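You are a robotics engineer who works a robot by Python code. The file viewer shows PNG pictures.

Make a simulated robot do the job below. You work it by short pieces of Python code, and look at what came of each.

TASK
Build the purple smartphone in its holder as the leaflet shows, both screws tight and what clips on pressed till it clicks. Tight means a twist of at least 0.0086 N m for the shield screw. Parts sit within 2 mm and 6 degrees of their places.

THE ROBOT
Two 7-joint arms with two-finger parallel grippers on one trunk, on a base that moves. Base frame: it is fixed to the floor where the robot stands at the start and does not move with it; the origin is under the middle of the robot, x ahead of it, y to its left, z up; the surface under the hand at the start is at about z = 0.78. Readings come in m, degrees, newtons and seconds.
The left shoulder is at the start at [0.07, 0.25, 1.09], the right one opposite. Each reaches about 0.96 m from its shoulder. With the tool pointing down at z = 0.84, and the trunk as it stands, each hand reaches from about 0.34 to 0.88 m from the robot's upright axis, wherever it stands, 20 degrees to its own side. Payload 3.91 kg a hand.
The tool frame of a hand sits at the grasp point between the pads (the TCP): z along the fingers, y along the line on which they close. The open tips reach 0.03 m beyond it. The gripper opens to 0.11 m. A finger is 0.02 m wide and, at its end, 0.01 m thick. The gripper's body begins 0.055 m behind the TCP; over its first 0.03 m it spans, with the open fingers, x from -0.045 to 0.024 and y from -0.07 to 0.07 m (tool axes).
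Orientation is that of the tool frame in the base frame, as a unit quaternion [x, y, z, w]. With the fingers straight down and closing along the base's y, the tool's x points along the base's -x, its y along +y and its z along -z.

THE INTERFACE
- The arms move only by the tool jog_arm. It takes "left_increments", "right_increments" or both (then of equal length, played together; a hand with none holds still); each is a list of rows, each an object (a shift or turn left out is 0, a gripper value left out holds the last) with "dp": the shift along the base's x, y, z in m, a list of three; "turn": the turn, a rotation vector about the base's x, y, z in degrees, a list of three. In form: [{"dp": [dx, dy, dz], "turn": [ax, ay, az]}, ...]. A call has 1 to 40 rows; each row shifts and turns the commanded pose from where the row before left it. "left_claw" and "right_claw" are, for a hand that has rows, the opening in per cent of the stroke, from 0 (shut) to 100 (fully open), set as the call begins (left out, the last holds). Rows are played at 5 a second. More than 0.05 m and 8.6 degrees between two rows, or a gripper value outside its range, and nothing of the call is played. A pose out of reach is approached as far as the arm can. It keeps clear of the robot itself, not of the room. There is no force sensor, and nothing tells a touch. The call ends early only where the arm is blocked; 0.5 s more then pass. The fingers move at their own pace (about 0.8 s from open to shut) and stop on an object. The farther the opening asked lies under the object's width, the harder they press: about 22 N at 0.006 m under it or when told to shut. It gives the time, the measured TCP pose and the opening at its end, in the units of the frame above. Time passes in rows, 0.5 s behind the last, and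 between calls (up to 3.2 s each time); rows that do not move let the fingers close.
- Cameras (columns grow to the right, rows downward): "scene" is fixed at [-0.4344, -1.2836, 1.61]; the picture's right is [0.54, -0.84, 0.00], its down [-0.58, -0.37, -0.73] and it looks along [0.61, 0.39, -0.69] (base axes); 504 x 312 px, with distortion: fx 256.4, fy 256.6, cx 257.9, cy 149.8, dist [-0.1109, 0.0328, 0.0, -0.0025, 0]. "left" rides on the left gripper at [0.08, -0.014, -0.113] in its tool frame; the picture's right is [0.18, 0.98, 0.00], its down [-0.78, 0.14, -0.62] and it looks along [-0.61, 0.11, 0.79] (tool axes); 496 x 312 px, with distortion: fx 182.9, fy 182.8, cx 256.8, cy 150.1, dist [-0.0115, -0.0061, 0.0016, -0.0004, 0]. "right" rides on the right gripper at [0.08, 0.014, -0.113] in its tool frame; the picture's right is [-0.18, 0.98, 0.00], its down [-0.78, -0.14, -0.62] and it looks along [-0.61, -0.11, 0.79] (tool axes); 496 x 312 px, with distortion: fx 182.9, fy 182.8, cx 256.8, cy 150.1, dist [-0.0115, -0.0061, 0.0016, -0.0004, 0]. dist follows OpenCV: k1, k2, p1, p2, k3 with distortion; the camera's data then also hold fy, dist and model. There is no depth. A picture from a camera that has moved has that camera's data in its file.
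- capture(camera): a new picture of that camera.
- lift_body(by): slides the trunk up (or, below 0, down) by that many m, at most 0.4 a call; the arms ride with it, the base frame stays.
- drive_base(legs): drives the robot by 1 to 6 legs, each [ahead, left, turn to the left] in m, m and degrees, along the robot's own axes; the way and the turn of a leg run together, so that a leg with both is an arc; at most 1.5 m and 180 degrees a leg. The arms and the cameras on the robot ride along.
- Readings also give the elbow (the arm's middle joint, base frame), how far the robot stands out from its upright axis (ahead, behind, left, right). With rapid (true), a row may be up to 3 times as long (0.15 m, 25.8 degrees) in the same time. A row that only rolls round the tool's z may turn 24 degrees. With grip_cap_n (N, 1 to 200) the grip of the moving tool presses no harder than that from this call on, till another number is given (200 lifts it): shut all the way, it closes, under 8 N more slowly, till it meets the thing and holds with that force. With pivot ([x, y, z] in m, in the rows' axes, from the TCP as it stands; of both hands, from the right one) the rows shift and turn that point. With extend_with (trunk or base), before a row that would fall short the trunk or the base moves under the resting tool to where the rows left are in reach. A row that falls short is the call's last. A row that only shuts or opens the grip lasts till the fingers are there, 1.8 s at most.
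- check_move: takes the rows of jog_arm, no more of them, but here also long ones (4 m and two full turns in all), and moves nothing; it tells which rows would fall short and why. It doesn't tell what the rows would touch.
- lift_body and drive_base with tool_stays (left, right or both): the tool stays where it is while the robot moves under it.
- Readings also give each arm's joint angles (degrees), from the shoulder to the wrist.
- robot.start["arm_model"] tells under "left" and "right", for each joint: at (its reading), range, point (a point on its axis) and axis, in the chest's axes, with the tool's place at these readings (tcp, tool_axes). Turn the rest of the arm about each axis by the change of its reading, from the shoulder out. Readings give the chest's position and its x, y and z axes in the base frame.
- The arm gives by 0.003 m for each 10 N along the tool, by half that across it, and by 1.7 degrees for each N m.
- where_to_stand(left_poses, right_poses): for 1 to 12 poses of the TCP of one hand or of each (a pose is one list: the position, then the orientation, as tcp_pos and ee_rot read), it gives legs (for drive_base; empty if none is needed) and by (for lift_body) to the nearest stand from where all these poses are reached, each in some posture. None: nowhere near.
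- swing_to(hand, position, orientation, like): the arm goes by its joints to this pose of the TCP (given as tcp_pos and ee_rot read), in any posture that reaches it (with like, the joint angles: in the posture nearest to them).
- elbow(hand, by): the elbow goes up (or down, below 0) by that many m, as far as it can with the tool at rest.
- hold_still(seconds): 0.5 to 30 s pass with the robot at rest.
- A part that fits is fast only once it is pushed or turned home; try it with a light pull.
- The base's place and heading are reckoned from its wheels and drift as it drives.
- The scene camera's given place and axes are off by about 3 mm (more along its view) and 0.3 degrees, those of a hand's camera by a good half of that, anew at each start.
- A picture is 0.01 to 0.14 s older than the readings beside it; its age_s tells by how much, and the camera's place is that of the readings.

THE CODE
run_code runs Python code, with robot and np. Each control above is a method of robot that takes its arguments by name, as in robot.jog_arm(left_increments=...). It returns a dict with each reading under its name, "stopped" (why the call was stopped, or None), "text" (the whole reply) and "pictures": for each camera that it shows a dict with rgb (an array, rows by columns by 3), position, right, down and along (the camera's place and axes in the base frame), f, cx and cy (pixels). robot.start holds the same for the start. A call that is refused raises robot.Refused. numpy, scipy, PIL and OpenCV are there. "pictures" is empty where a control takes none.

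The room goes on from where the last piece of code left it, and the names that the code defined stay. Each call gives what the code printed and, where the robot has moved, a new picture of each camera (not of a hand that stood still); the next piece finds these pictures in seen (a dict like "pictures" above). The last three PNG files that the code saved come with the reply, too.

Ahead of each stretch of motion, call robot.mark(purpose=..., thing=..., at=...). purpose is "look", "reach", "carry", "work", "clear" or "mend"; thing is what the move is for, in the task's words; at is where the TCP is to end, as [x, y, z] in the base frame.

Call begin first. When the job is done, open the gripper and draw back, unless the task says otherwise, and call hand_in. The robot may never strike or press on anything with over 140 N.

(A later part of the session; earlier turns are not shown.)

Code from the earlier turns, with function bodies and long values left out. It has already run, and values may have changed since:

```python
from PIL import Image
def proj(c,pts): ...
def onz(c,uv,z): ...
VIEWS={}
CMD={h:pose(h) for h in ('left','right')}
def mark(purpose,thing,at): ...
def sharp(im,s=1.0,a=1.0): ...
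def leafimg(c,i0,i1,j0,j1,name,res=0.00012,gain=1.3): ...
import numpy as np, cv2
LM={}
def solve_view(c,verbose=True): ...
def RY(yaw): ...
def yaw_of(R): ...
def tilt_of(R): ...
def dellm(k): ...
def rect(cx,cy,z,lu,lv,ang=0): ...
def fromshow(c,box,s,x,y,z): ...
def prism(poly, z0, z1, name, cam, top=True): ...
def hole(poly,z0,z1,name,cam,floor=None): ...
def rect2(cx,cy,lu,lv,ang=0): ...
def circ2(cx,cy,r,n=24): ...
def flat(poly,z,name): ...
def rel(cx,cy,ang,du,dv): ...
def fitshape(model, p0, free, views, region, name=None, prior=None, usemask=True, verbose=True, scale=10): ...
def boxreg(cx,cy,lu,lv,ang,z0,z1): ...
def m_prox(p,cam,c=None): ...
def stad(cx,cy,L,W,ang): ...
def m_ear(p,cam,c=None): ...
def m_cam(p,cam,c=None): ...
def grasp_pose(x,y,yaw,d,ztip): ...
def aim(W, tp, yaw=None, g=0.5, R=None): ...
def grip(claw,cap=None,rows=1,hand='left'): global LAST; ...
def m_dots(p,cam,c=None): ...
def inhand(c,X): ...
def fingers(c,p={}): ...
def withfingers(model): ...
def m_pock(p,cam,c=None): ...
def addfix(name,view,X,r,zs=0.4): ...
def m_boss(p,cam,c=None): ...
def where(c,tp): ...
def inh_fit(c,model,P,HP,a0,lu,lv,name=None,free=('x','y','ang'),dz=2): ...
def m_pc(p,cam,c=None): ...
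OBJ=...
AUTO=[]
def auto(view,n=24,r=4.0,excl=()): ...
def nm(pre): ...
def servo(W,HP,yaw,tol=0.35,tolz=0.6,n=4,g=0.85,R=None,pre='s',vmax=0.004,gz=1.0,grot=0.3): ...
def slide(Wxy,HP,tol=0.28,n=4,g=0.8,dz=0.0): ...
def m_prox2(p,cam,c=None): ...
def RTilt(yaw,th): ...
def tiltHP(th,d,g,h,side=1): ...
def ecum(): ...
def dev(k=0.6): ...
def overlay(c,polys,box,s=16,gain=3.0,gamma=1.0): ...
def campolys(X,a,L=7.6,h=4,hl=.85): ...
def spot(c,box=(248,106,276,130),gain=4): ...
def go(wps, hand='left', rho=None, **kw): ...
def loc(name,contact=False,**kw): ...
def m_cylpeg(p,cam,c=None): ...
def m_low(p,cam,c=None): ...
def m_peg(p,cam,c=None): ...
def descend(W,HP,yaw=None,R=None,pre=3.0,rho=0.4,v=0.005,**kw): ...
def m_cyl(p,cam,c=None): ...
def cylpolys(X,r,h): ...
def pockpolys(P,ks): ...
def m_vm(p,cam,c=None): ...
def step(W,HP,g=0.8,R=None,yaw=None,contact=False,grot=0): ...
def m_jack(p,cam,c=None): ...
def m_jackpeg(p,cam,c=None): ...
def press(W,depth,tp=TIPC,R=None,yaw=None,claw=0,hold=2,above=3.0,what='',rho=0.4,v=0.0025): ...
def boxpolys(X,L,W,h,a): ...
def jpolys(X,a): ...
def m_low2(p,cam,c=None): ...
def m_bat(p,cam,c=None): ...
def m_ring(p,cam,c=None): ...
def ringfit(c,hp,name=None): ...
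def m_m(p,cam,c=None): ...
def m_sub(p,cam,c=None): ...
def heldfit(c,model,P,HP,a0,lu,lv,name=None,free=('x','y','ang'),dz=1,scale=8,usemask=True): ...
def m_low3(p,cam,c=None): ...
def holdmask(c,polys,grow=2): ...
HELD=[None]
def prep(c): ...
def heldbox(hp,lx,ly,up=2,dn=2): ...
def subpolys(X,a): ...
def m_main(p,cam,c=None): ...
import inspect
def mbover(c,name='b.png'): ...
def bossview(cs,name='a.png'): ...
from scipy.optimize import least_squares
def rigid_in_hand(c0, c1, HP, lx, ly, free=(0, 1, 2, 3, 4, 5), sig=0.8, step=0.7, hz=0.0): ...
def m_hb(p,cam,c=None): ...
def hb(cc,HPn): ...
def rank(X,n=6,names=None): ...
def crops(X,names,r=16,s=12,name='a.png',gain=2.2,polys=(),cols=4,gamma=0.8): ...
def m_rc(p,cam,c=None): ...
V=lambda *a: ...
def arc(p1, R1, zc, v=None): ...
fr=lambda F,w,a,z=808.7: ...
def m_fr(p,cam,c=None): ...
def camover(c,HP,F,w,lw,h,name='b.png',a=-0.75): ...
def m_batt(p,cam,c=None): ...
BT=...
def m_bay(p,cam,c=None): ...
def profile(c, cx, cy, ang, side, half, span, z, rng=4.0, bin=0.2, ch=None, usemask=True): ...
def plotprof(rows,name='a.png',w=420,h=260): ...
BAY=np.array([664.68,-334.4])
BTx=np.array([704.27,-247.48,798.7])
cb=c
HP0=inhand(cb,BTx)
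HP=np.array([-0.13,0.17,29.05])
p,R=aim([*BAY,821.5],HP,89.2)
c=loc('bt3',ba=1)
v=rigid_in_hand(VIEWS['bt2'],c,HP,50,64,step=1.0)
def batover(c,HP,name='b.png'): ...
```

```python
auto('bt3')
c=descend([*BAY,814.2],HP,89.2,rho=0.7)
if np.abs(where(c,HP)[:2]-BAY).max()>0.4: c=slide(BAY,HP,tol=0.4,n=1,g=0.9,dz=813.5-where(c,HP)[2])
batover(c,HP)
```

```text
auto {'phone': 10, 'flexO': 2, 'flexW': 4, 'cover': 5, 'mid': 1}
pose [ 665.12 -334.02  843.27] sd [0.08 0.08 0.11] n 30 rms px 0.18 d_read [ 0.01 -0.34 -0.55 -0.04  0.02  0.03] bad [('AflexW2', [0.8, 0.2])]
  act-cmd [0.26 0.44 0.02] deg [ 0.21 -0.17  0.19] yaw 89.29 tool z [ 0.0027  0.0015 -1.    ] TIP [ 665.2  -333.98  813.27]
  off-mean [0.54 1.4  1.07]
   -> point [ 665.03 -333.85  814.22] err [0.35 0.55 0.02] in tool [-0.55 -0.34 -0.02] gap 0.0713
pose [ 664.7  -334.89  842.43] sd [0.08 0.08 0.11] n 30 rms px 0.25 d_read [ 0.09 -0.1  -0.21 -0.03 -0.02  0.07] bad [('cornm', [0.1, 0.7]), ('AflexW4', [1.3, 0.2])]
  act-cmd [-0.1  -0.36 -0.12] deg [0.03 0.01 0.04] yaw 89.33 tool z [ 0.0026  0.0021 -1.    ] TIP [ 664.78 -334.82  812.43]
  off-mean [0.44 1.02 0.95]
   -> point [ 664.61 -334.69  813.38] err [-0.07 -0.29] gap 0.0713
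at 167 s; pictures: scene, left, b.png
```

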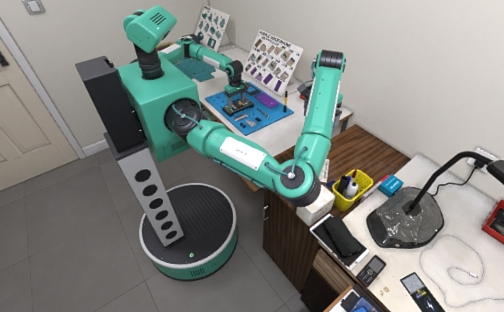

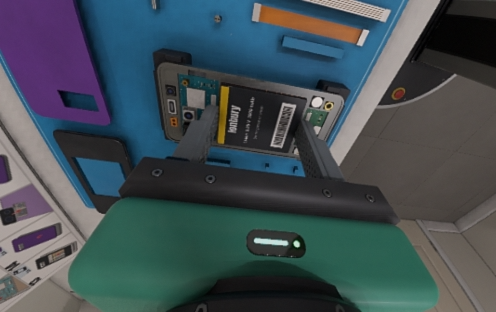

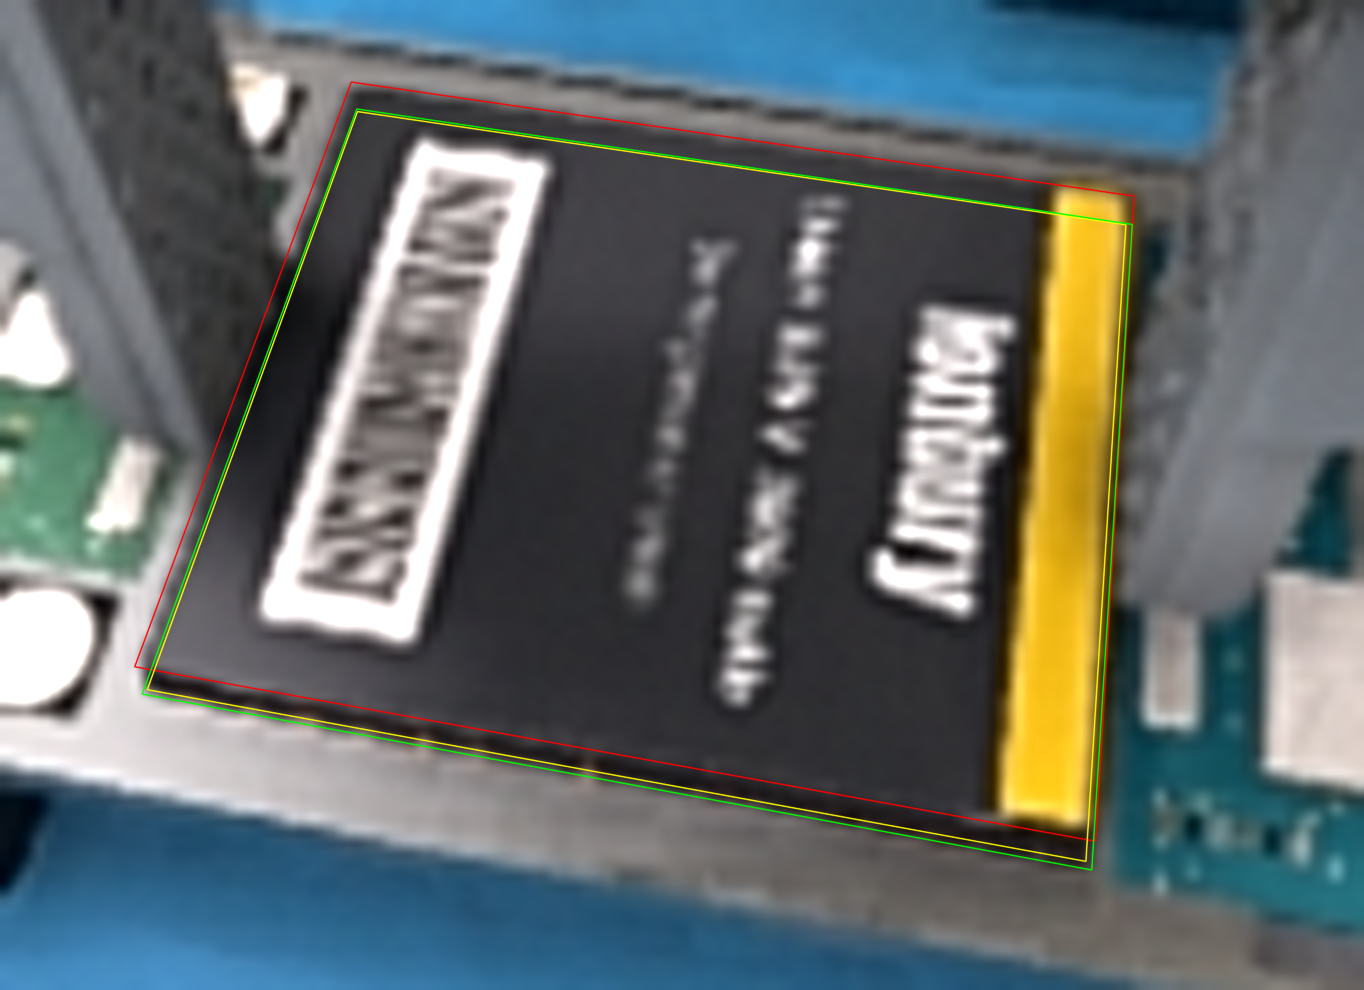

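```python
c0=c
c=step([*BAY,810.7],HP,contact=True)
v=rigid_in_hand(VIEWS['bt3'],c,HP,50,64,step=1.0)
batover(c,HP)
```

```text
pose [ 664.56 -334.39  839.48] sd [0.08 0.09 0.12] n 31 rms px 0.30 d_read [-0.21 -0.28 -0.25  0.09  0.01 -0.  ] bad [('AflexW1', [0.0, 0.7])]
  act-cmd [-0.2   0.26 -0.27] deg [ 0.1   0.01 -0.09] yaw 89.24 tool z [ 0.0024  0.0039 -1.    ] TIP [ 664.63 -334.28  809.48]
  off-mean [0.19 1.12 0.68]
   -> point [ 664.46 -334.15  810.43] err [-0.22  0.25 -0.27] gap 0.0713
shift [ 0.01 -0.   -0.01] turn [ 0.02 -0.05  0.02] sd [0.01 0.   0.02 0.03 0.03 0.01] rms 0.54
at 167 s; pictures: scene, b.png
```

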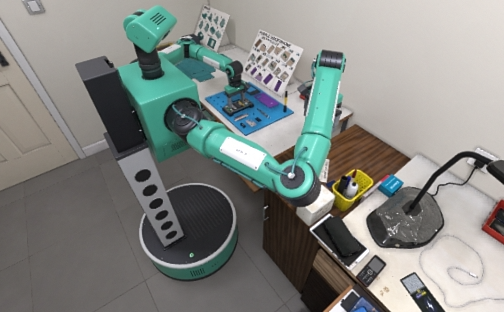

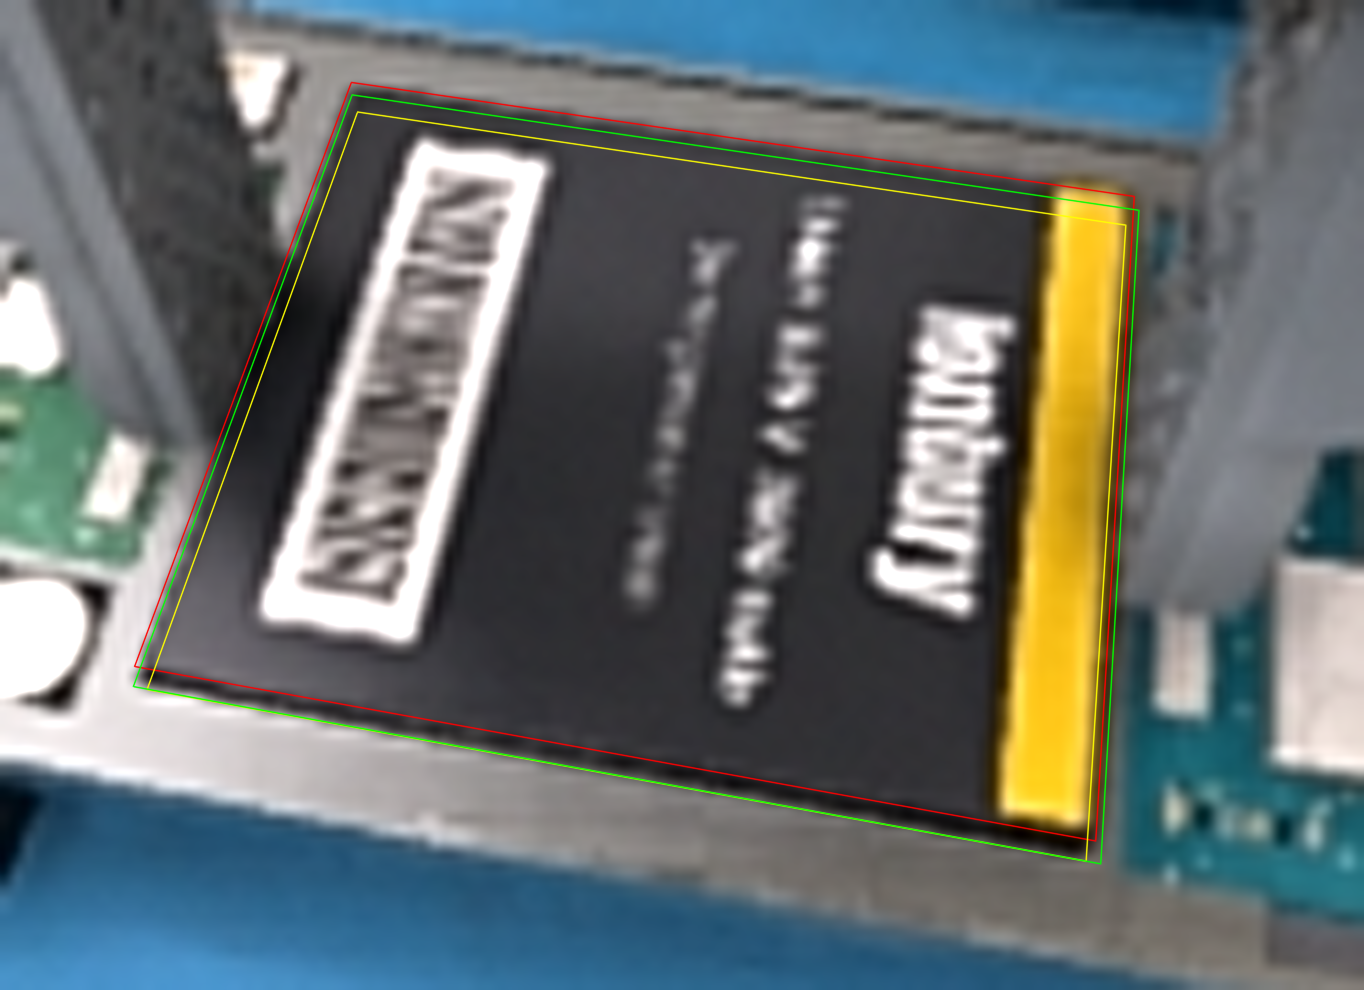

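```python
mark('clear','battery',CMD['left'][0]+[0,0,0.006])
cb=c; grip(67,cap=200); 
p0=CMD['left'][0]; go([(p0+[0,0,0.0065],None,0.008)],quiet=True); HELD[0]=None
for k in ('lcdL','lcdR'): LM[k]['on']=False
c=loc('bt4')
BTp=fitshape(m_batt,BT|dict(x=664.5,y=-334.2,z=809.9,ang=-0.9,ped=0,h=1.7),['x','y','z','ang'],[c],boxreg(664.5,-334.2,73,59,-.9,809,810),'a.png',scale=5)
OBJ['batt']=[630,700,-362,-306,809.9]
c=press([664.6,-334.3,809.9],2.6,what='battery',above=4.0)
```

```text
t=168.6 gap 0.074 None
pose [ 663.84 -334.71  845.96] sd [0.11 0.12 0.16] n 34 rms px 0.44 d_read [-0.71 -0.19 -0.08  0.17 -0.18 -0.06] bad [('cornq', [-0.9, 0.0]), ('ped1', [-1.0, -0.2]), ('ped2', [-1.3, 0.1]), ('vibj', [0.5, -0.7]), ('vibsb', [0.6, -0.9]), ('AflexO1', [-0.7, 0.4]), ('AflexO2', [-1.0, 0.3])]
  act-cmd [-0.72 -0.32 -0.02] deg [-0.24 -0.32 -0.17] yaw 89.07 tool z [ 0.008  -0.0004 -1.    ] TIP [ 664.08 -334.72  815.96]
  off-mean [-0.54  0.8   0.66]
x=664.11(0.04) y=-334.26(0.09) z=810.20(0.15) ang=-1.06(0.10) rms 14.6
pose [ 663.2  -333.91  840.92] sd [0.1  0.09 0.14] n 33 rms px 0.46 d_read [-1.6  -0.94 -0.63  0.07 -0.15  0.  ] bad [('cornq', [-0.8, -0.1]), ('ped1', [-0.8, 0.0]), ('ped2', [-1.4, 0.2]), ('vibj', [0.4, -0.7]), ('jackp', [0.7, -0.5]), ('vibsb', [0.5, -0.9]), ('AflexO1', [-0.8, 0.5]), ('AflexO2', [-1.3, 0.5]), ('Aphone4', [0.8, -0.5]), ('AflexW2', [0.4, 0.9])]
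  act-cmd [-1.62  0.39  2.41] deg [ 0.12 -0.01  0.01] yaw 89.08 tool z [ 0.0058  0.0018 -1.    ] TIP [ 663.38 -333.86  810.92]
  off-mean [-1.83  0.66  2.68]
   -> pressed at [ 662.99 -333.85  809.71] about 9 N
at 171 s; pictures: scene, left, a.png
```

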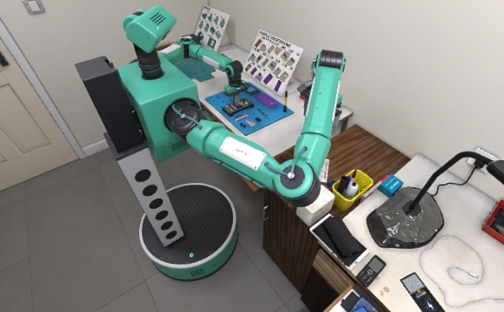

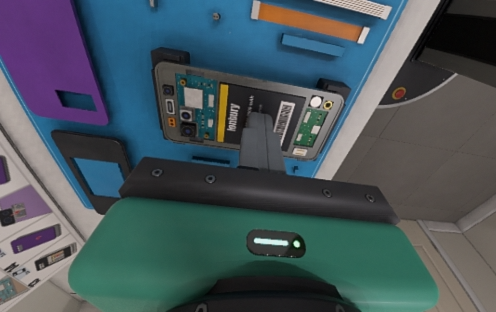

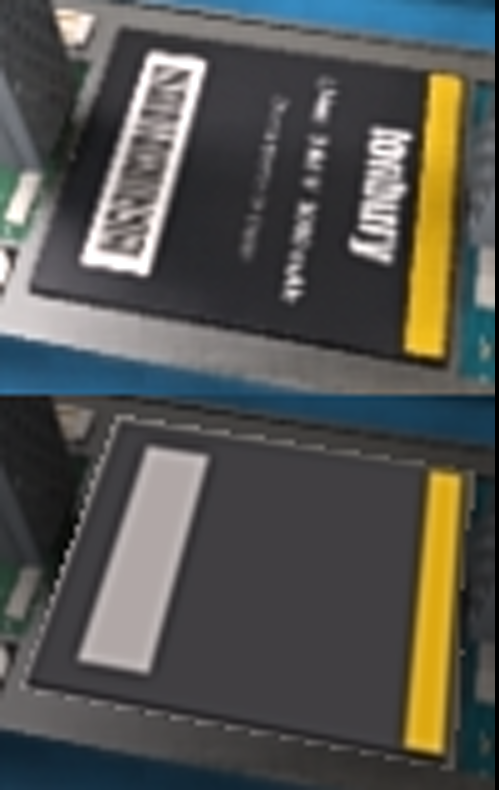

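```python
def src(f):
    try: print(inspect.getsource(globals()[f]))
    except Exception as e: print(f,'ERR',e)
import types
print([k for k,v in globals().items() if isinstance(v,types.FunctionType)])
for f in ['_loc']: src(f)
print(LM['boss2'].keys(), VIEWS['bt4'].keys())
```

```text
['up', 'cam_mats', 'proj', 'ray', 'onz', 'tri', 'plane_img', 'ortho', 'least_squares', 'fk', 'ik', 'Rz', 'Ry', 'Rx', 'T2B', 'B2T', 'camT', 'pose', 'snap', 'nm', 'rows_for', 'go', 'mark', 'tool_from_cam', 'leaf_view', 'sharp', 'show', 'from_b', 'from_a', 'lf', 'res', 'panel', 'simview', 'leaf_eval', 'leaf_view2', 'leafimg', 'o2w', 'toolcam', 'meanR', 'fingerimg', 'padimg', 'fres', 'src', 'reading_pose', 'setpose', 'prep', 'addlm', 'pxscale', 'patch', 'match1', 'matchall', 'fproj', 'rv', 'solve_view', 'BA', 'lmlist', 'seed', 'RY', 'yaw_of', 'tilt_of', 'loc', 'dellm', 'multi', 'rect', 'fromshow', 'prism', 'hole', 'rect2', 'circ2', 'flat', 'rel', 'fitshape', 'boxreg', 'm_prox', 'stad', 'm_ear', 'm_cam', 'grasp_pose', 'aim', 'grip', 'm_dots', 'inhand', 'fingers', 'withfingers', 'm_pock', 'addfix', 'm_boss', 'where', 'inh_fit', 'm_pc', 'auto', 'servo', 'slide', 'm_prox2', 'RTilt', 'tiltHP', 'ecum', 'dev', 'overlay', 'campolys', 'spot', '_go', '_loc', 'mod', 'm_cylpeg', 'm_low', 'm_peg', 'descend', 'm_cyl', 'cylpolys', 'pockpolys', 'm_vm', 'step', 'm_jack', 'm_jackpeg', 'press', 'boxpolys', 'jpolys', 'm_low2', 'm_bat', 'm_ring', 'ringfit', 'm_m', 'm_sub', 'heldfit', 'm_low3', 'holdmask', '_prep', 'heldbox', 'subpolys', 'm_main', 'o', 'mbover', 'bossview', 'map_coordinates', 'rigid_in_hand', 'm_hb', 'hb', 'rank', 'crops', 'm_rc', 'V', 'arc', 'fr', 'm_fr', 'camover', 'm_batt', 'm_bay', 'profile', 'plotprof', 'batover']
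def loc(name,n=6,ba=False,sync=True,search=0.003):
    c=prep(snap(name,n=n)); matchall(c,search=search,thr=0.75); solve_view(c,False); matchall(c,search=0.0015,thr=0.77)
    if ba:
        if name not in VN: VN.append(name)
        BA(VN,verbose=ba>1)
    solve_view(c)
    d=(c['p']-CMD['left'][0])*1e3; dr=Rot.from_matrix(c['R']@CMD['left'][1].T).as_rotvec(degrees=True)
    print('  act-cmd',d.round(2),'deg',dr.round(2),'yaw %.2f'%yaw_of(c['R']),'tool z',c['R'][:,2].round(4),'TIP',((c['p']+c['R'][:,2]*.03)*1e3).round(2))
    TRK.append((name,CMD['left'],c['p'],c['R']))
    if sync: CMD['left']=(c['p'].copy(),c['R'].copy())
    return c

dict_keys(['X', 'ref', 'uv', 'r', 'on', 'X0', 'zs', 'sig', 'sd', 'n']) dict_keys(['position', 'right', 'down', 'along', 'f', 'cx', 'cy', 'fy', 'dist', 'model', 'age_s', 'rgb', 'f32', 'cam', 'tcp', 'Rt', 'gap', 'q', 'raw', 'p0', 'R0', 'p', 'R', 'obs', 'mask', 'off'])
at 171 s; pictures: none, as the robot has not moved
```

```python
c=VIEWS['bt4']
def onphone(X): return 590<X[0]*1e3<756 and -376<X[1]*1e3<-292 and X[2]*1e3>804
def phoneshift(c,apply=False):
    keep=dict(c['obs']); ph={k:v for k,v in keep.items() if k in LM and onphone(LM[k]['X'])}
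    c['obs']={k:v for k,v in keep.items() if k not in ph}; solve_view(c); c['obs']=keep
    C0=np.array([673.,-334.]); A=[];b=[]
    for k,(uv,s) in ph.items():
        X=LM[k]['X']*1e3; d=(onz(c,uv,X[2]*1e-3)*1e3-X)[:2]; r=X[:2]-C0
        A+=[[1,0,-r[1]*np.pi/180],[0,1,r[0]*np.pi/180]]; b+=list(d)
    A=np.array(A);b=np.array(b); r=least_squares(lambda x:A@x-b,np.zeros(3),loss='soft_l1',f_scale=0.15); x=r.x
    print('phone shift',x.round(2),'n',len(ph),'rms %.2f'%np.sqrt(np.mean(r.fun**2)))
    return x
ks=[k for k in VIEWS][-9:]; print(ks)
for k in ks:
    if k in('bt1','bt2') : continue
    print(k); phoneshift(VIEWS[k])
```

```text
['bt1', 'd_60', 'bt2', 'bt3', 'd_61', 's_62', 's_63', 'bt4', 'press_64']
d_60
pose [ 705.23 -247.3   827.05] sd [0.11 0.29 0.54] n 5 rms px 0.09 d_read [ 0.25 -0.92 -0.34 -0.01  0.    0.01] bad []
phone shift [-0.13  0.23 -0.  ] n 4 rms 0.15
bt3
pose [ 665.33 -333.32  852.65] sd [0.32 0.25 1.  ] n 1 rms px 0.05 d_read [ 0.92 -0.27 -0.13 -0.   -0.01  0.01] bad []
phone shift [ 0.25 -0.25  0.01] n 9 rms 0.14
d_61
pose [ 665.08 -334.06  843.29] sd [0.15 0.1  0.18] n 13 rms px 0.22 d_read [-0.03 -0.37 -0.53 -0.01  0.02  0.03] bad [('AflexW2', [0.7, 0.1])]
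phone shift [-0.04 -0.   -0.02] n 17 rms 0.13
s_62
pose [ 664.65 -334.95  842.43] sd [0.15 0.1  0.17] n 13 rms px 0.32 d_read [ 0.03 -0.16 -0.21  0.   -0.03  0.07] bad [('AflexW4', [1.3, 0.3])]
phone shift [-0.04 -0.06  0.02] n 17 rms 0.16
s_63
pose [ 664.54 -334.07  839.6 ] sd [0.14 0.1  0.17] n 13 rms px 0.25 d_read [-0.23  0.05 -0.13 -0.01  0.    0.01] bad []
phone shift [-0.05  0.51  0.08] n 18 rms 0.13
bt4
pose [ 664.57 -334.2   846.23] sd [0.16 0.11 0.2 ] n 14 rms px 0.35 d_read [ 0.02  0.33  0.19 -0.04  0.03 -0.02] bad [('AflexW2', [1.0, 0.2]), ('AflexW3', [0.8, 0.1])]
phone shift [ 0.62  0.68 -0.04] n 20 rms 0.29
press_64
pose [ 664.03 -333.39  841.22] sd [0.18 0.12 0.23] n 12 rms px 0.31 d_read [-0.77 -0.42 -0.33 -0.06  0.09  0.03] bad [('AflexW2', [0.9, 0.4])]
phone shift [ 0.73  0.72 -0.07] n 21 rms 0.32
at 171 s; pictures: none, as the robot has not moved
```

```python
for k in list(LM):
    if k not in AUTO and onphone(LM[k]['X']): LM[k]['on']=False
c=VIEWS['press_64']; CMD['left']=(c['p'].copy(),c['R'].copy()); auto('press_64')
print(rank([640,-413,789],14)); print(rank([630,-429,796],14))
print(rank([680,-413,789],14)); print(rank([598,-413,789],14)); print(rank([588,-429,796],14))
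```

```text
auto {'phone': 10, 'batt': 5, 'flexO': 2, 'flexW': 3, 'cover': 3, 'mid': 1}
[(np.float64(1.525540282005523), 'press_26', 89), (np.float64(1.4566000790817646), 's_63', 89), (np.float64(1.4476857672728682), 'press_64', 89), (np.float64(1.438577917039552), 'f2', 41), (np.float64(1.4341210379717404), 'f3', 41), (np.float64(1.425957041489481), 's_62', 89), (np.float64(1.4254828359404004), 'd_61', 89), (np.float64(1.3975803373643445), 'bt4', 89), (np.float64(1.3713987243382455), 's_20', 89), (np.float64(1.3696523695848144), 'press_21', 89), (np.float64(1.3615603159435556), 'd_19', 89), (np.float64(1.3593638601403901), 'f1', 41), (np.float64(1.3545815848165668), 'bt3', 89), (np.float64(1.3531495084498981), 's_11', 89)]
[(np.float64(1.678189539987919), 'f2', 41), (np.float64(1.6709396700445043), 'f3', 41), (np.float64(1.5833189555845262), 'f1', 41), (np.float64(1.56343228481816), 's_20', 89), (np.float64(1.5615527205819921), 'press_21', 89), (np.float64(1.5499745891505585), 'd_19', 89), (np.float64(1.5396278676870907), 's_11', 89), (np.float64(1.5394947818922817), 'press_12', 89), (np.float64(1.525936597123864), 'd_10', 89), (np.float64(1.5014539910795337), 's_33', 89), (np.float64(1.501374017693055), 's_38', 89), (np.float64(1.5012013853389308), 's_39', 89), (np.float64(1.499390549968311), 'rel_45', 89), (np.float64(1.4992809316760327), 's_34', 89)]
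[(np.float64(1.4915378453113113), 's_62', 89), (np.float64(1.419285760291084), 's_33', 89), (np.float64(1.4190252364753397), 's_39', 89), (np.float64(1.4189441115849522), 's_38', 89), (np.float64(1.4171446122389073), 's_34', 89), (np.float64(1.4168419190512473), 's_32', 89), (np.float64(1.4156080213298883), 's_37', 89), (np.float64(1.4148781005101427), 's_40', 89), (np.float64(1.4147512119866534), 'rel_45', 89), (np.float64(1.414293827645129), 's_44', 89), (np.float64(1.414237740729634), 's_42', 89), (np.float64(1.41422010917135), 's_43', 89), (np.float64(1.4139410520415339), 's_20', 89), (np.float64(1.4134750930092328), 'press_21', 89)]
[(np.float64(1.4624410001090238), 's_25', 89), (np.float64(1.4590227856372235), 's_24', 89), (np.float64(1.4517489804338781), 'press_26', 89), (np.float64(1.447311902857386), 'd_23', 89), (np.float64(1.4045676857149405), 'sb6', 89), (np.float64(1.3786769800843928), 's_63', 89), (np.float64(1.371595934925052), 'press_64', 89), (np.float64(1.3511884345862806), 's_62', 89), (np.float64(1.3509383035526876), 'd_61', 89), (np.float64(1.3468072752667195), 'sb4', 89), (np.float64(1.3281926006690024), 'bt4', 89), (np.float64(1.3183359608432934), 's_20', 89), (np.float64(1.3159458039668515), 'press_21', 89), (np.float64(1.3091824450082026), 'd_19', 89)]
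[(np.float64(1.545932381491405), 's_63', 89), (np.float64(1.5129064711825315), 's_62', 89), (np.float64(1.5116984682358308), 'd_61', 89), (np.float64(1.4944675043326459), 's_20', 89), (np.float64(1.4914398270011504), 'press_21', 89), (np.float64(1.4840497943094892), 'bt4', 89), (np.float64(1.4821010382520197), 'd_19', 89), (np.float64(1.4674298673081159), 'press_12', 89), (np.float64(1.4673156289164824), 's_11', 89), (np.float64(1.4546383314211124), 'd_10', 89), (np.float64(1.415144491009376), 'mi6', 89), (np.float64(1.3862794809581465), 'v6', 89), (np.float64(1.3750493173514071), 's_38', 89), (np.float64(1.3750481237579797), 'rel_45', 89)]
at 171 s; pictures: none, as the robot has not moved
```

```python
def region(c,pts,s=8,gain=1.6,polys=(),pad=6):
    uv=proj(c,np.array(pts,float)*1e-3); x0,y0=np.maximum(uv.min(0)-pad,0).astype(int); x1,y1=np.minimum(uv.max(0)+pad,[496,312]).astype(int)
    return overlay(c,polys,(x0,y0,x1,y1),s=s,gain=gain)
def stack(ims,name,axis=0):
    w=max(i.shape[1-axis] for i in ims); out=[]
    for i in ims:
        pad=[(0,4),(0,0),(0,0)] if axis==0 else [(0,0),(0,4),(0,0)]; pad[1-axis]=(0,w-i.shape[1-axis]); out.append(np.pad(i,pad))
    Image.fromarray(np.concatenate(out,axis)).save(name)
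pts=[[u,v,z] for u in(582,688) for v in(-395,-436) for z in(787,797)]
stack([region(VIEWS[k],pts,s=9,gain=1.3) for k in ('s_63','s_20')],'a.png')
stack([region(VIEWS[k],pts,s=8,gain=1.3) for k in ('f2','f1')],'b.png')
```

```text
at 171 s; pictures: a.png
```

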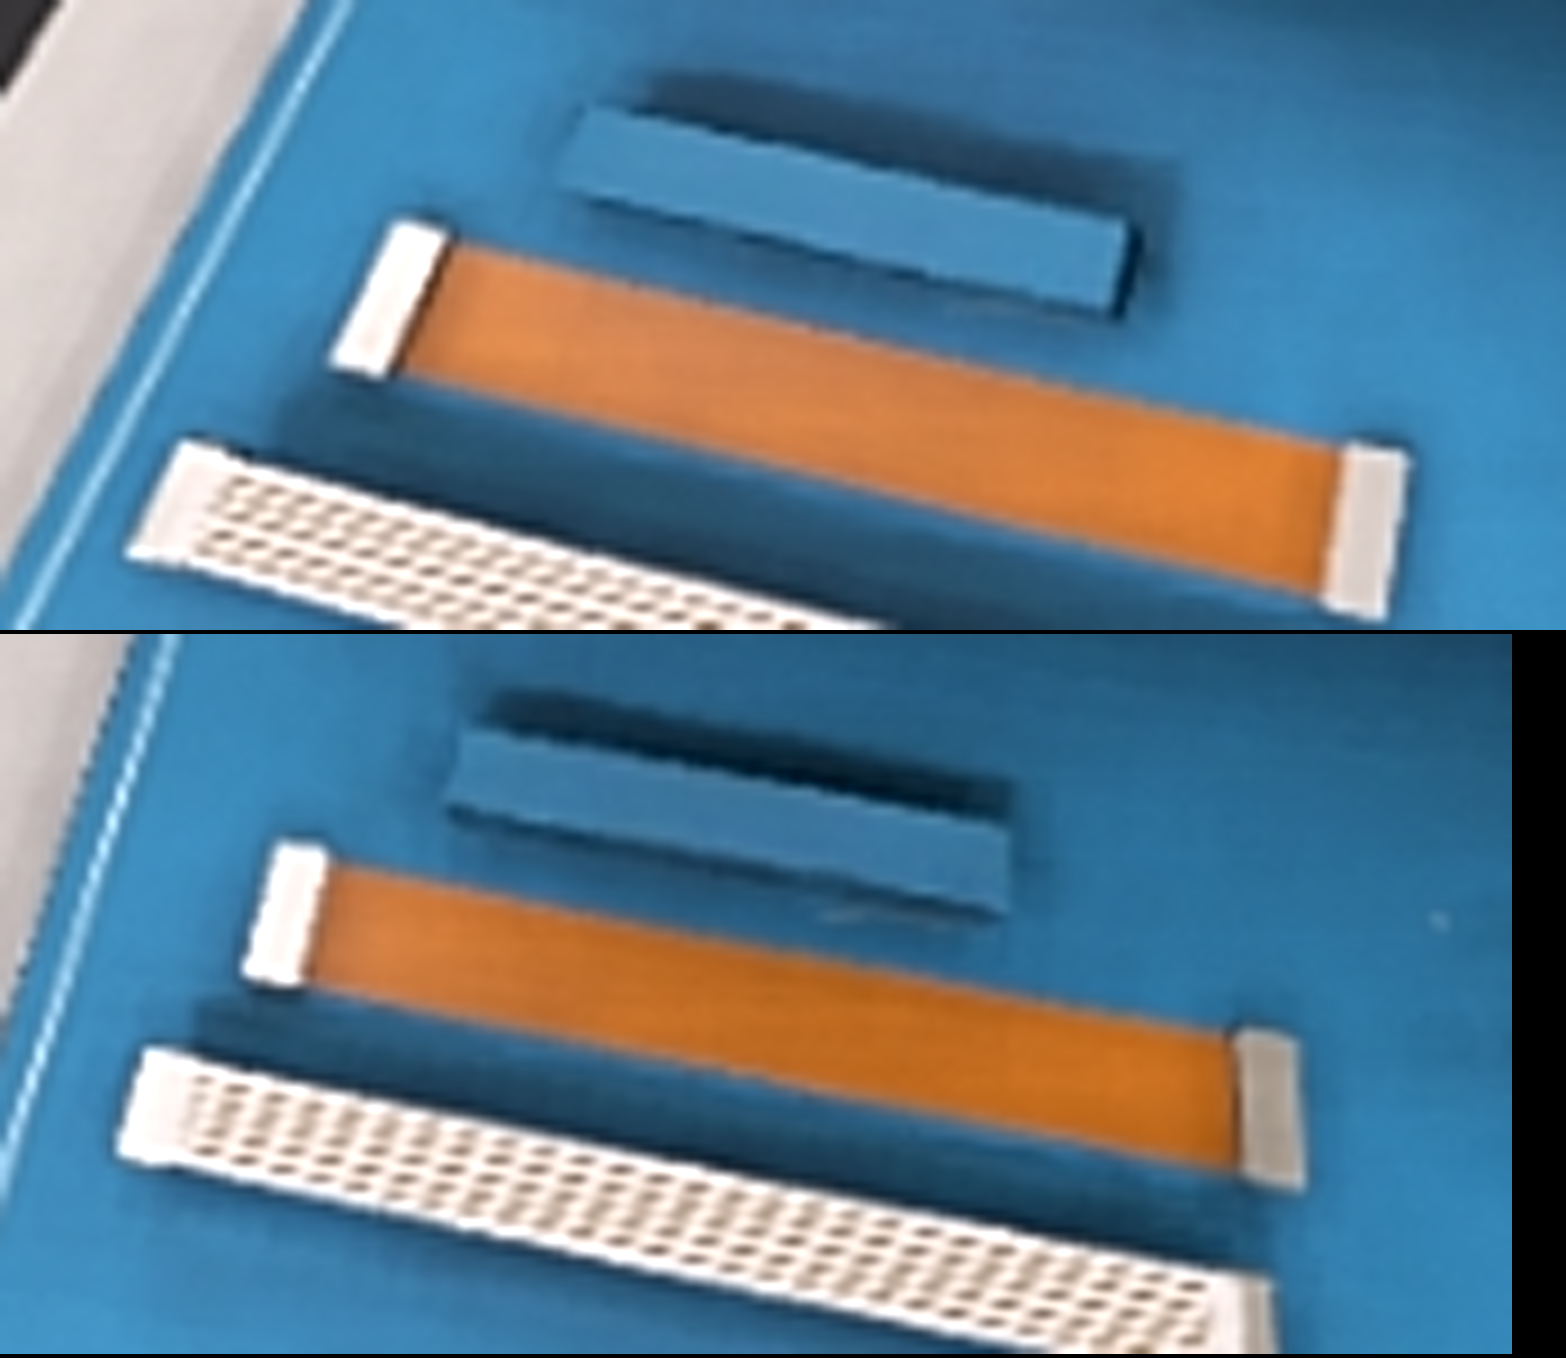

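```python
stack([region(VIEWS[k],pts,s=7,gain=1.3) for k in ('f2','f1')],'c.png')
ks=['s_63','s_20','f2','f1','sb4','mi1','rc4','rs4','q1','e7','m1','v4']
def crops2(Xs,names,r=12,s=11,name='a.png',gain=1.3):
    rows=[]
    for X in Xs:
        ims=[]
        for k in names:
            c=VIEWS[k]; uv=proj(c,np.array(X)*1e-3).round().astype(int)
            if not(3<uv[0]<493 and 3<uv[1]<309): ims.append(np.zeros((2*r*s,2*r*s,3),np.uint8)); continue
            x=int(np.clip(uv[0],r,496-r)); y=int(np.clip(uv[1],r,312-r))
            im=overlay(c,[],(x-r,y-r,x+r,y+r),s=s,gain=gain).copy(); cv2.putText(im,k+' %d'%yaw_of(c['R']),(4,18),0,0.55,(255,255,0),2); ims.append(im)
        rows.append(np.hstack(ims))
    Image.fromarray(np.vstack(rows)).save(name)
crops2([[680,-413.4,789],[594.5,-412,789],[674,-429.4,796],[588.5,-428,796]],['s_20','f2','sb4','rc4','rs4','e7'],name='b.png')
print([k for k in VIEWS][:30])
```

```text
['L0', 'R0', 'S0', 'leaf1', 'leaf2', 'leaf3', 'm1', 'm2', 'S1', 'p1', 'p2', 'p3', 'p4', 'p5', 'p6', 'q1', 'q2', 'q3', 'q4', 'q4b', 'q5', 'q6', 'e1', 'S2', 'e2', 'e3', 'e4', 'e5', 'e6', 'e7']
at 171 s; pictures: b.png
```

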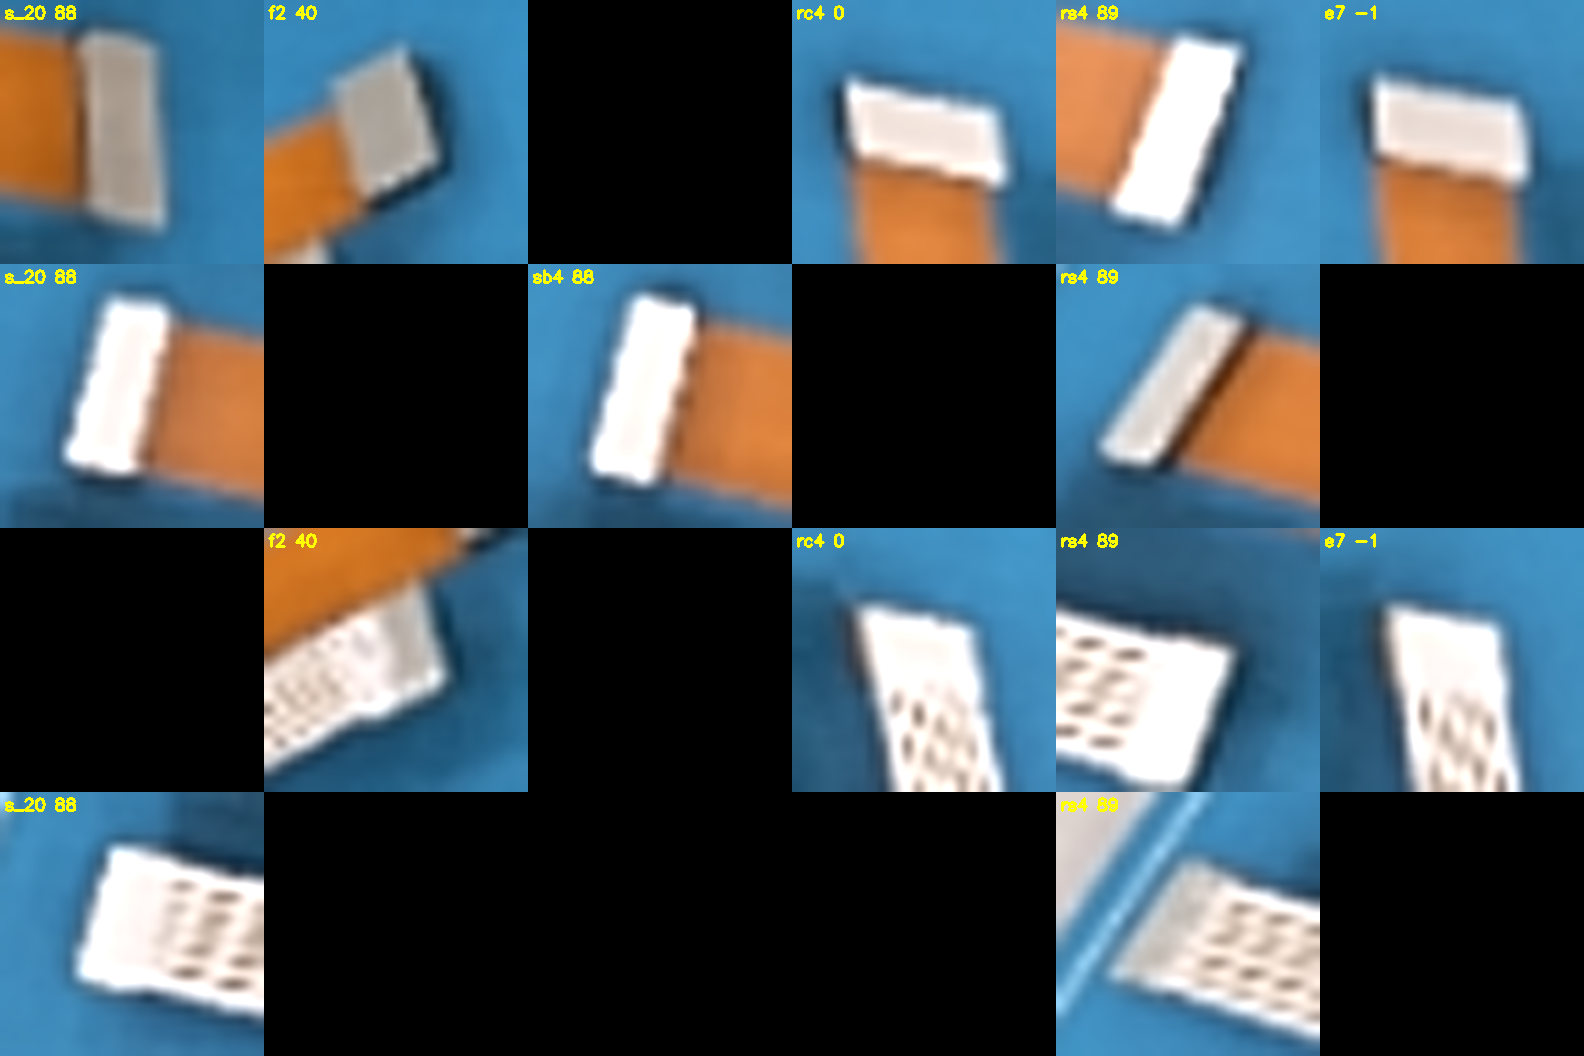

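```python
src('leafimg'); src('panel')
for k in ('leaf1','leaf2','leaf3'):
    Image.fromarray(cv2.resize(np.clip(sharp(VIEWS[k]['f32'],1,0.6)*1.2,0,255).astype(np.uint8),None,fx=3.2,fy=3.2,interpolation=cv2.INTER_LANCZOS4)[::-1,::-1]).save(k+'.png')
```

```text
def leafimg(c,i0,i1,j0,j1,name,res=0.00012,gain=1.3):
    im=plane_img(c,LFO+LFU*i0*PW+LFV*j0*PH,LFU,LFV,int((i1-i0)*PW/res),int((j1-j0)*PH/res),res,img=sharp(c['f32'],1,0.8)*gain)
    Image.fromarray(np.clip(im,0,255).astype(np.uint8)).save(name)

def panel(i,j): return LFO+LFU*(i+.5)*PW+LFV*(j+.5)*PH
at 171 s; pictures: leaf1.png, leaf2.png, leaf3.png
```

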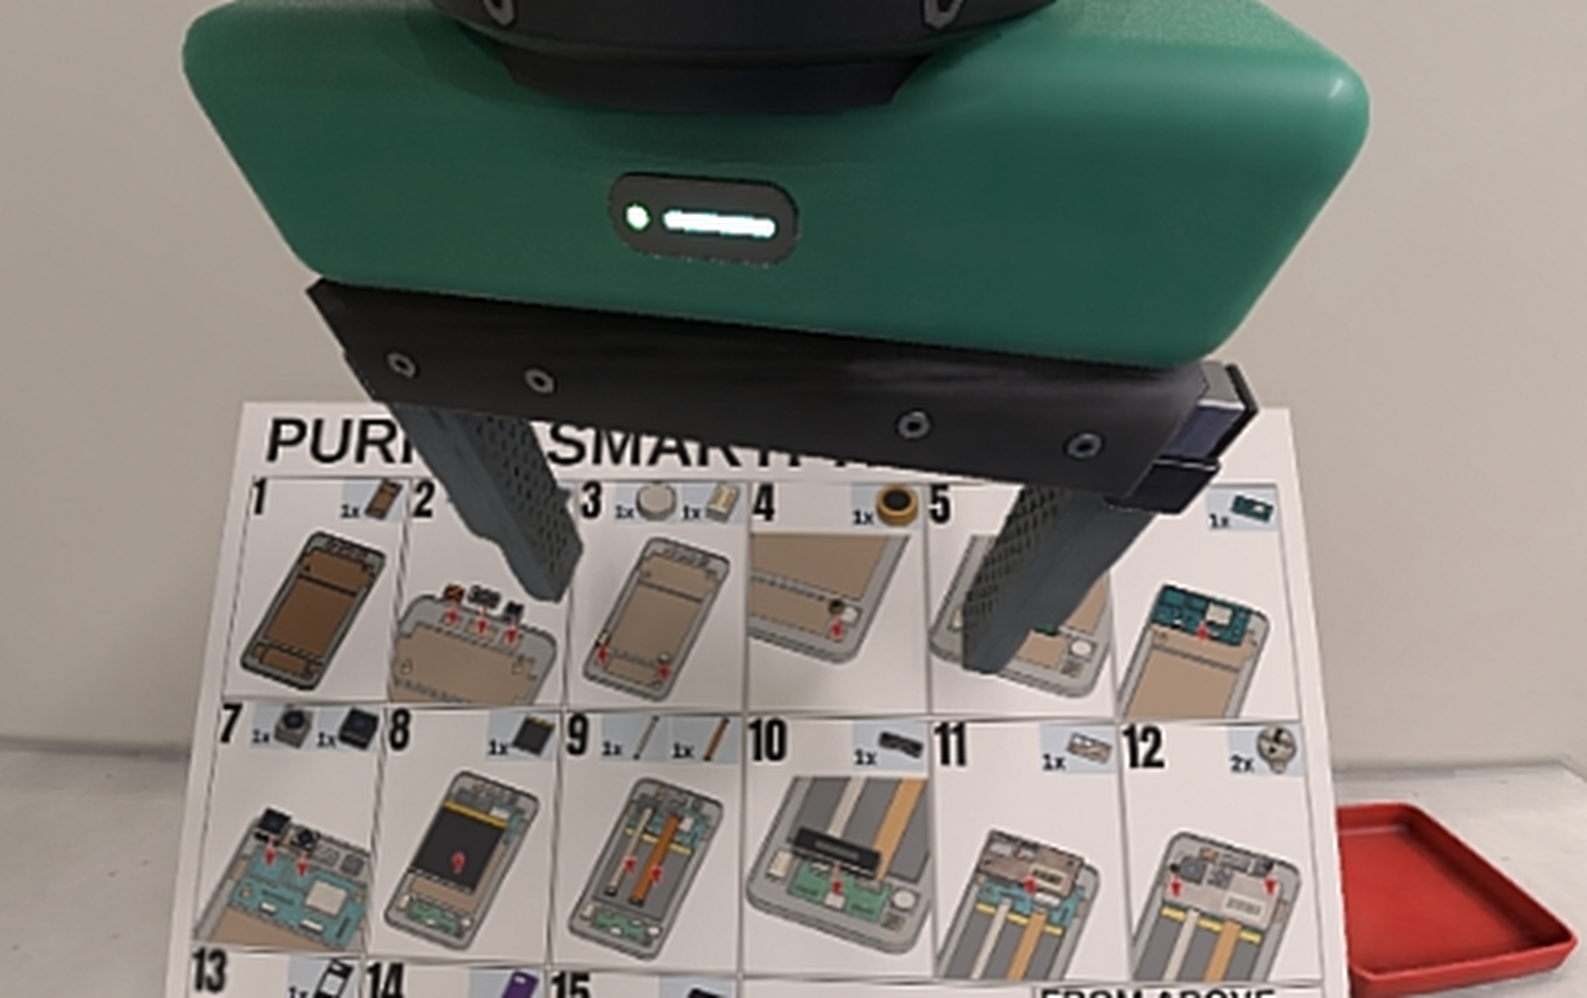

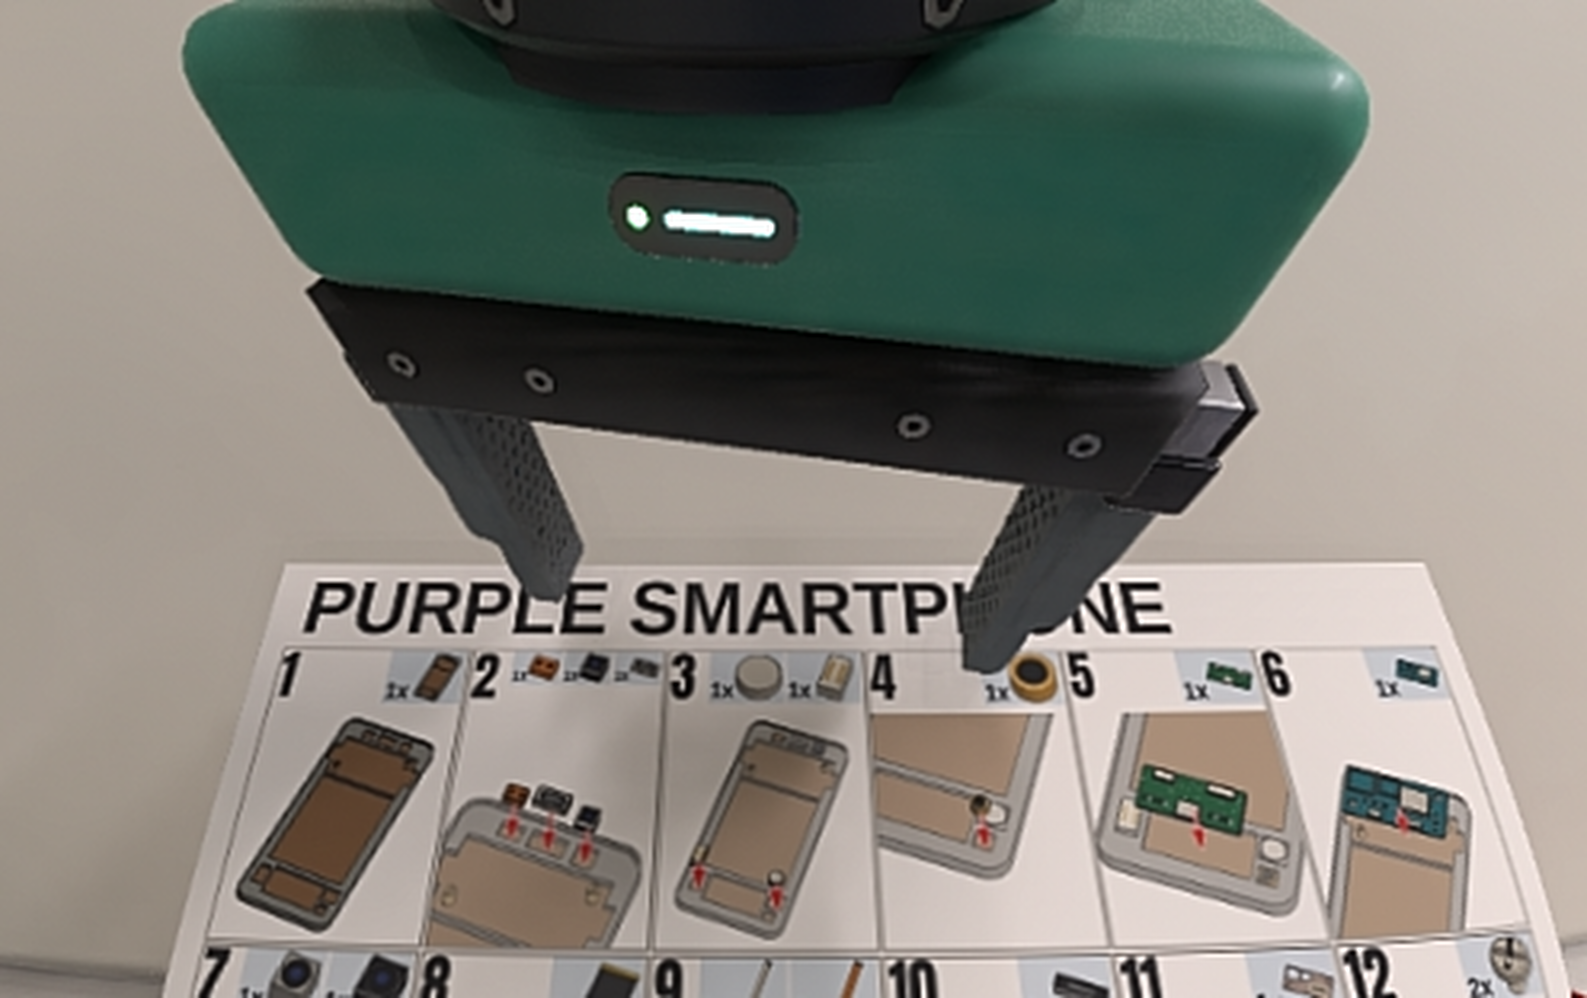

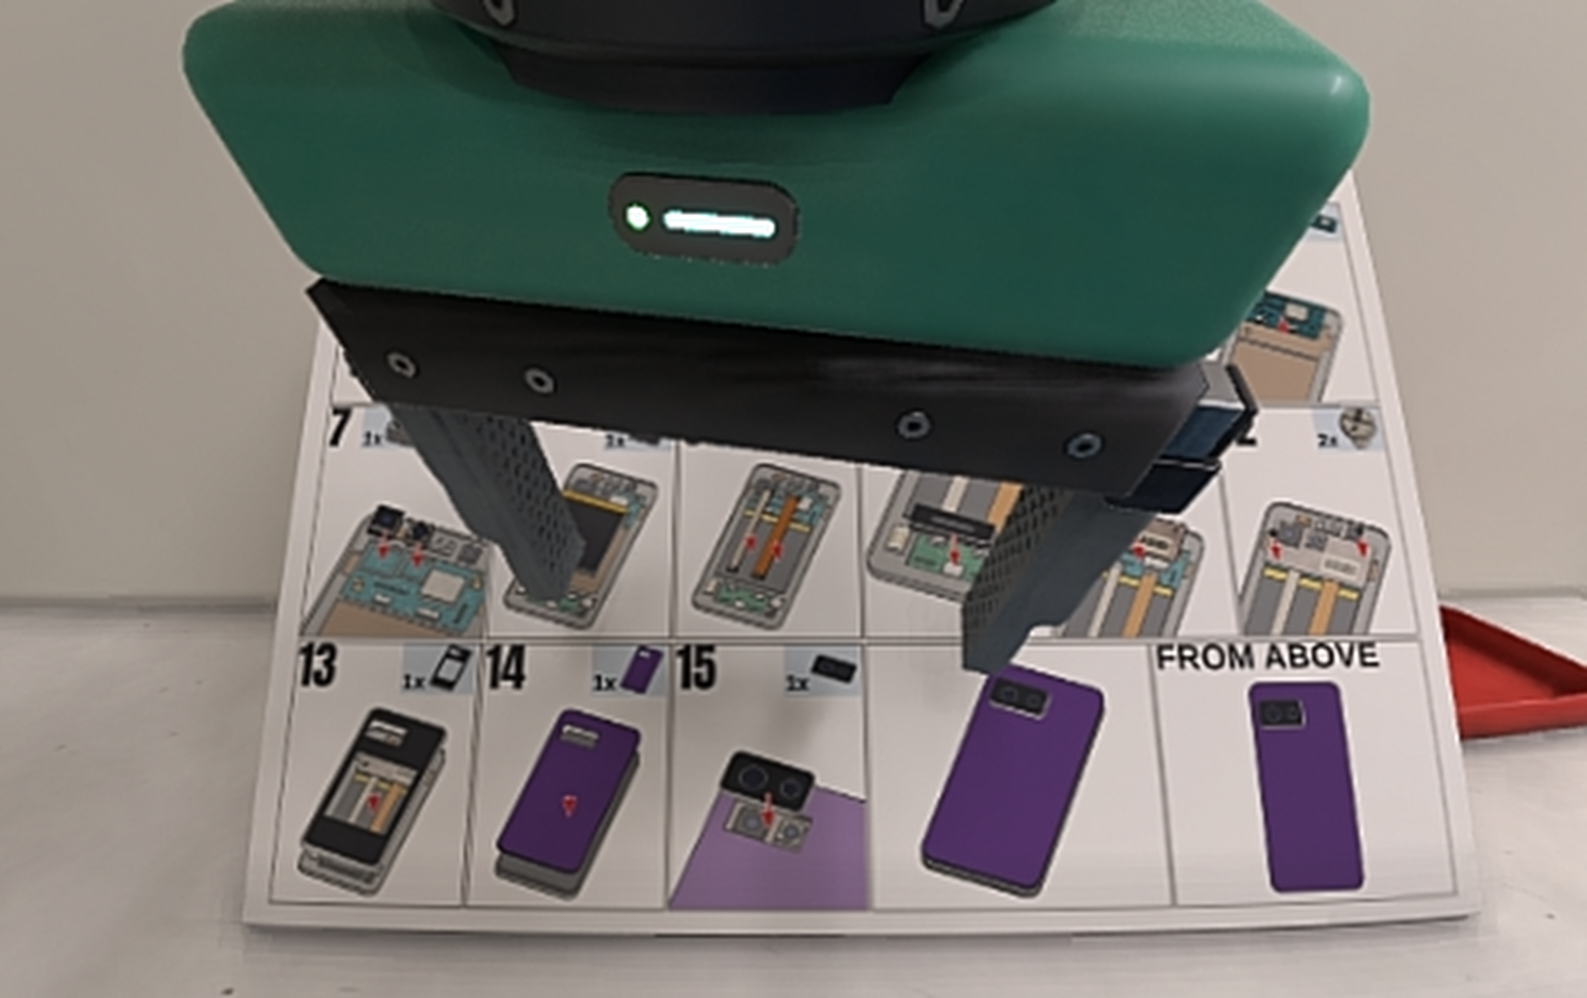

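```python
leafimg(VIEWS['leaf1'],2,4,1,2,'a.png',res=0.00009)
leafimg(VIEWS['leaf1'],4,6,1,2,'b.png',res=0.00009)
leafimg(VIEWS['leaf3'],2,4,1,2,'c.png',res=0.00009)
```

```text
at 171 s; pictures: a.png, b.png, c.png
```

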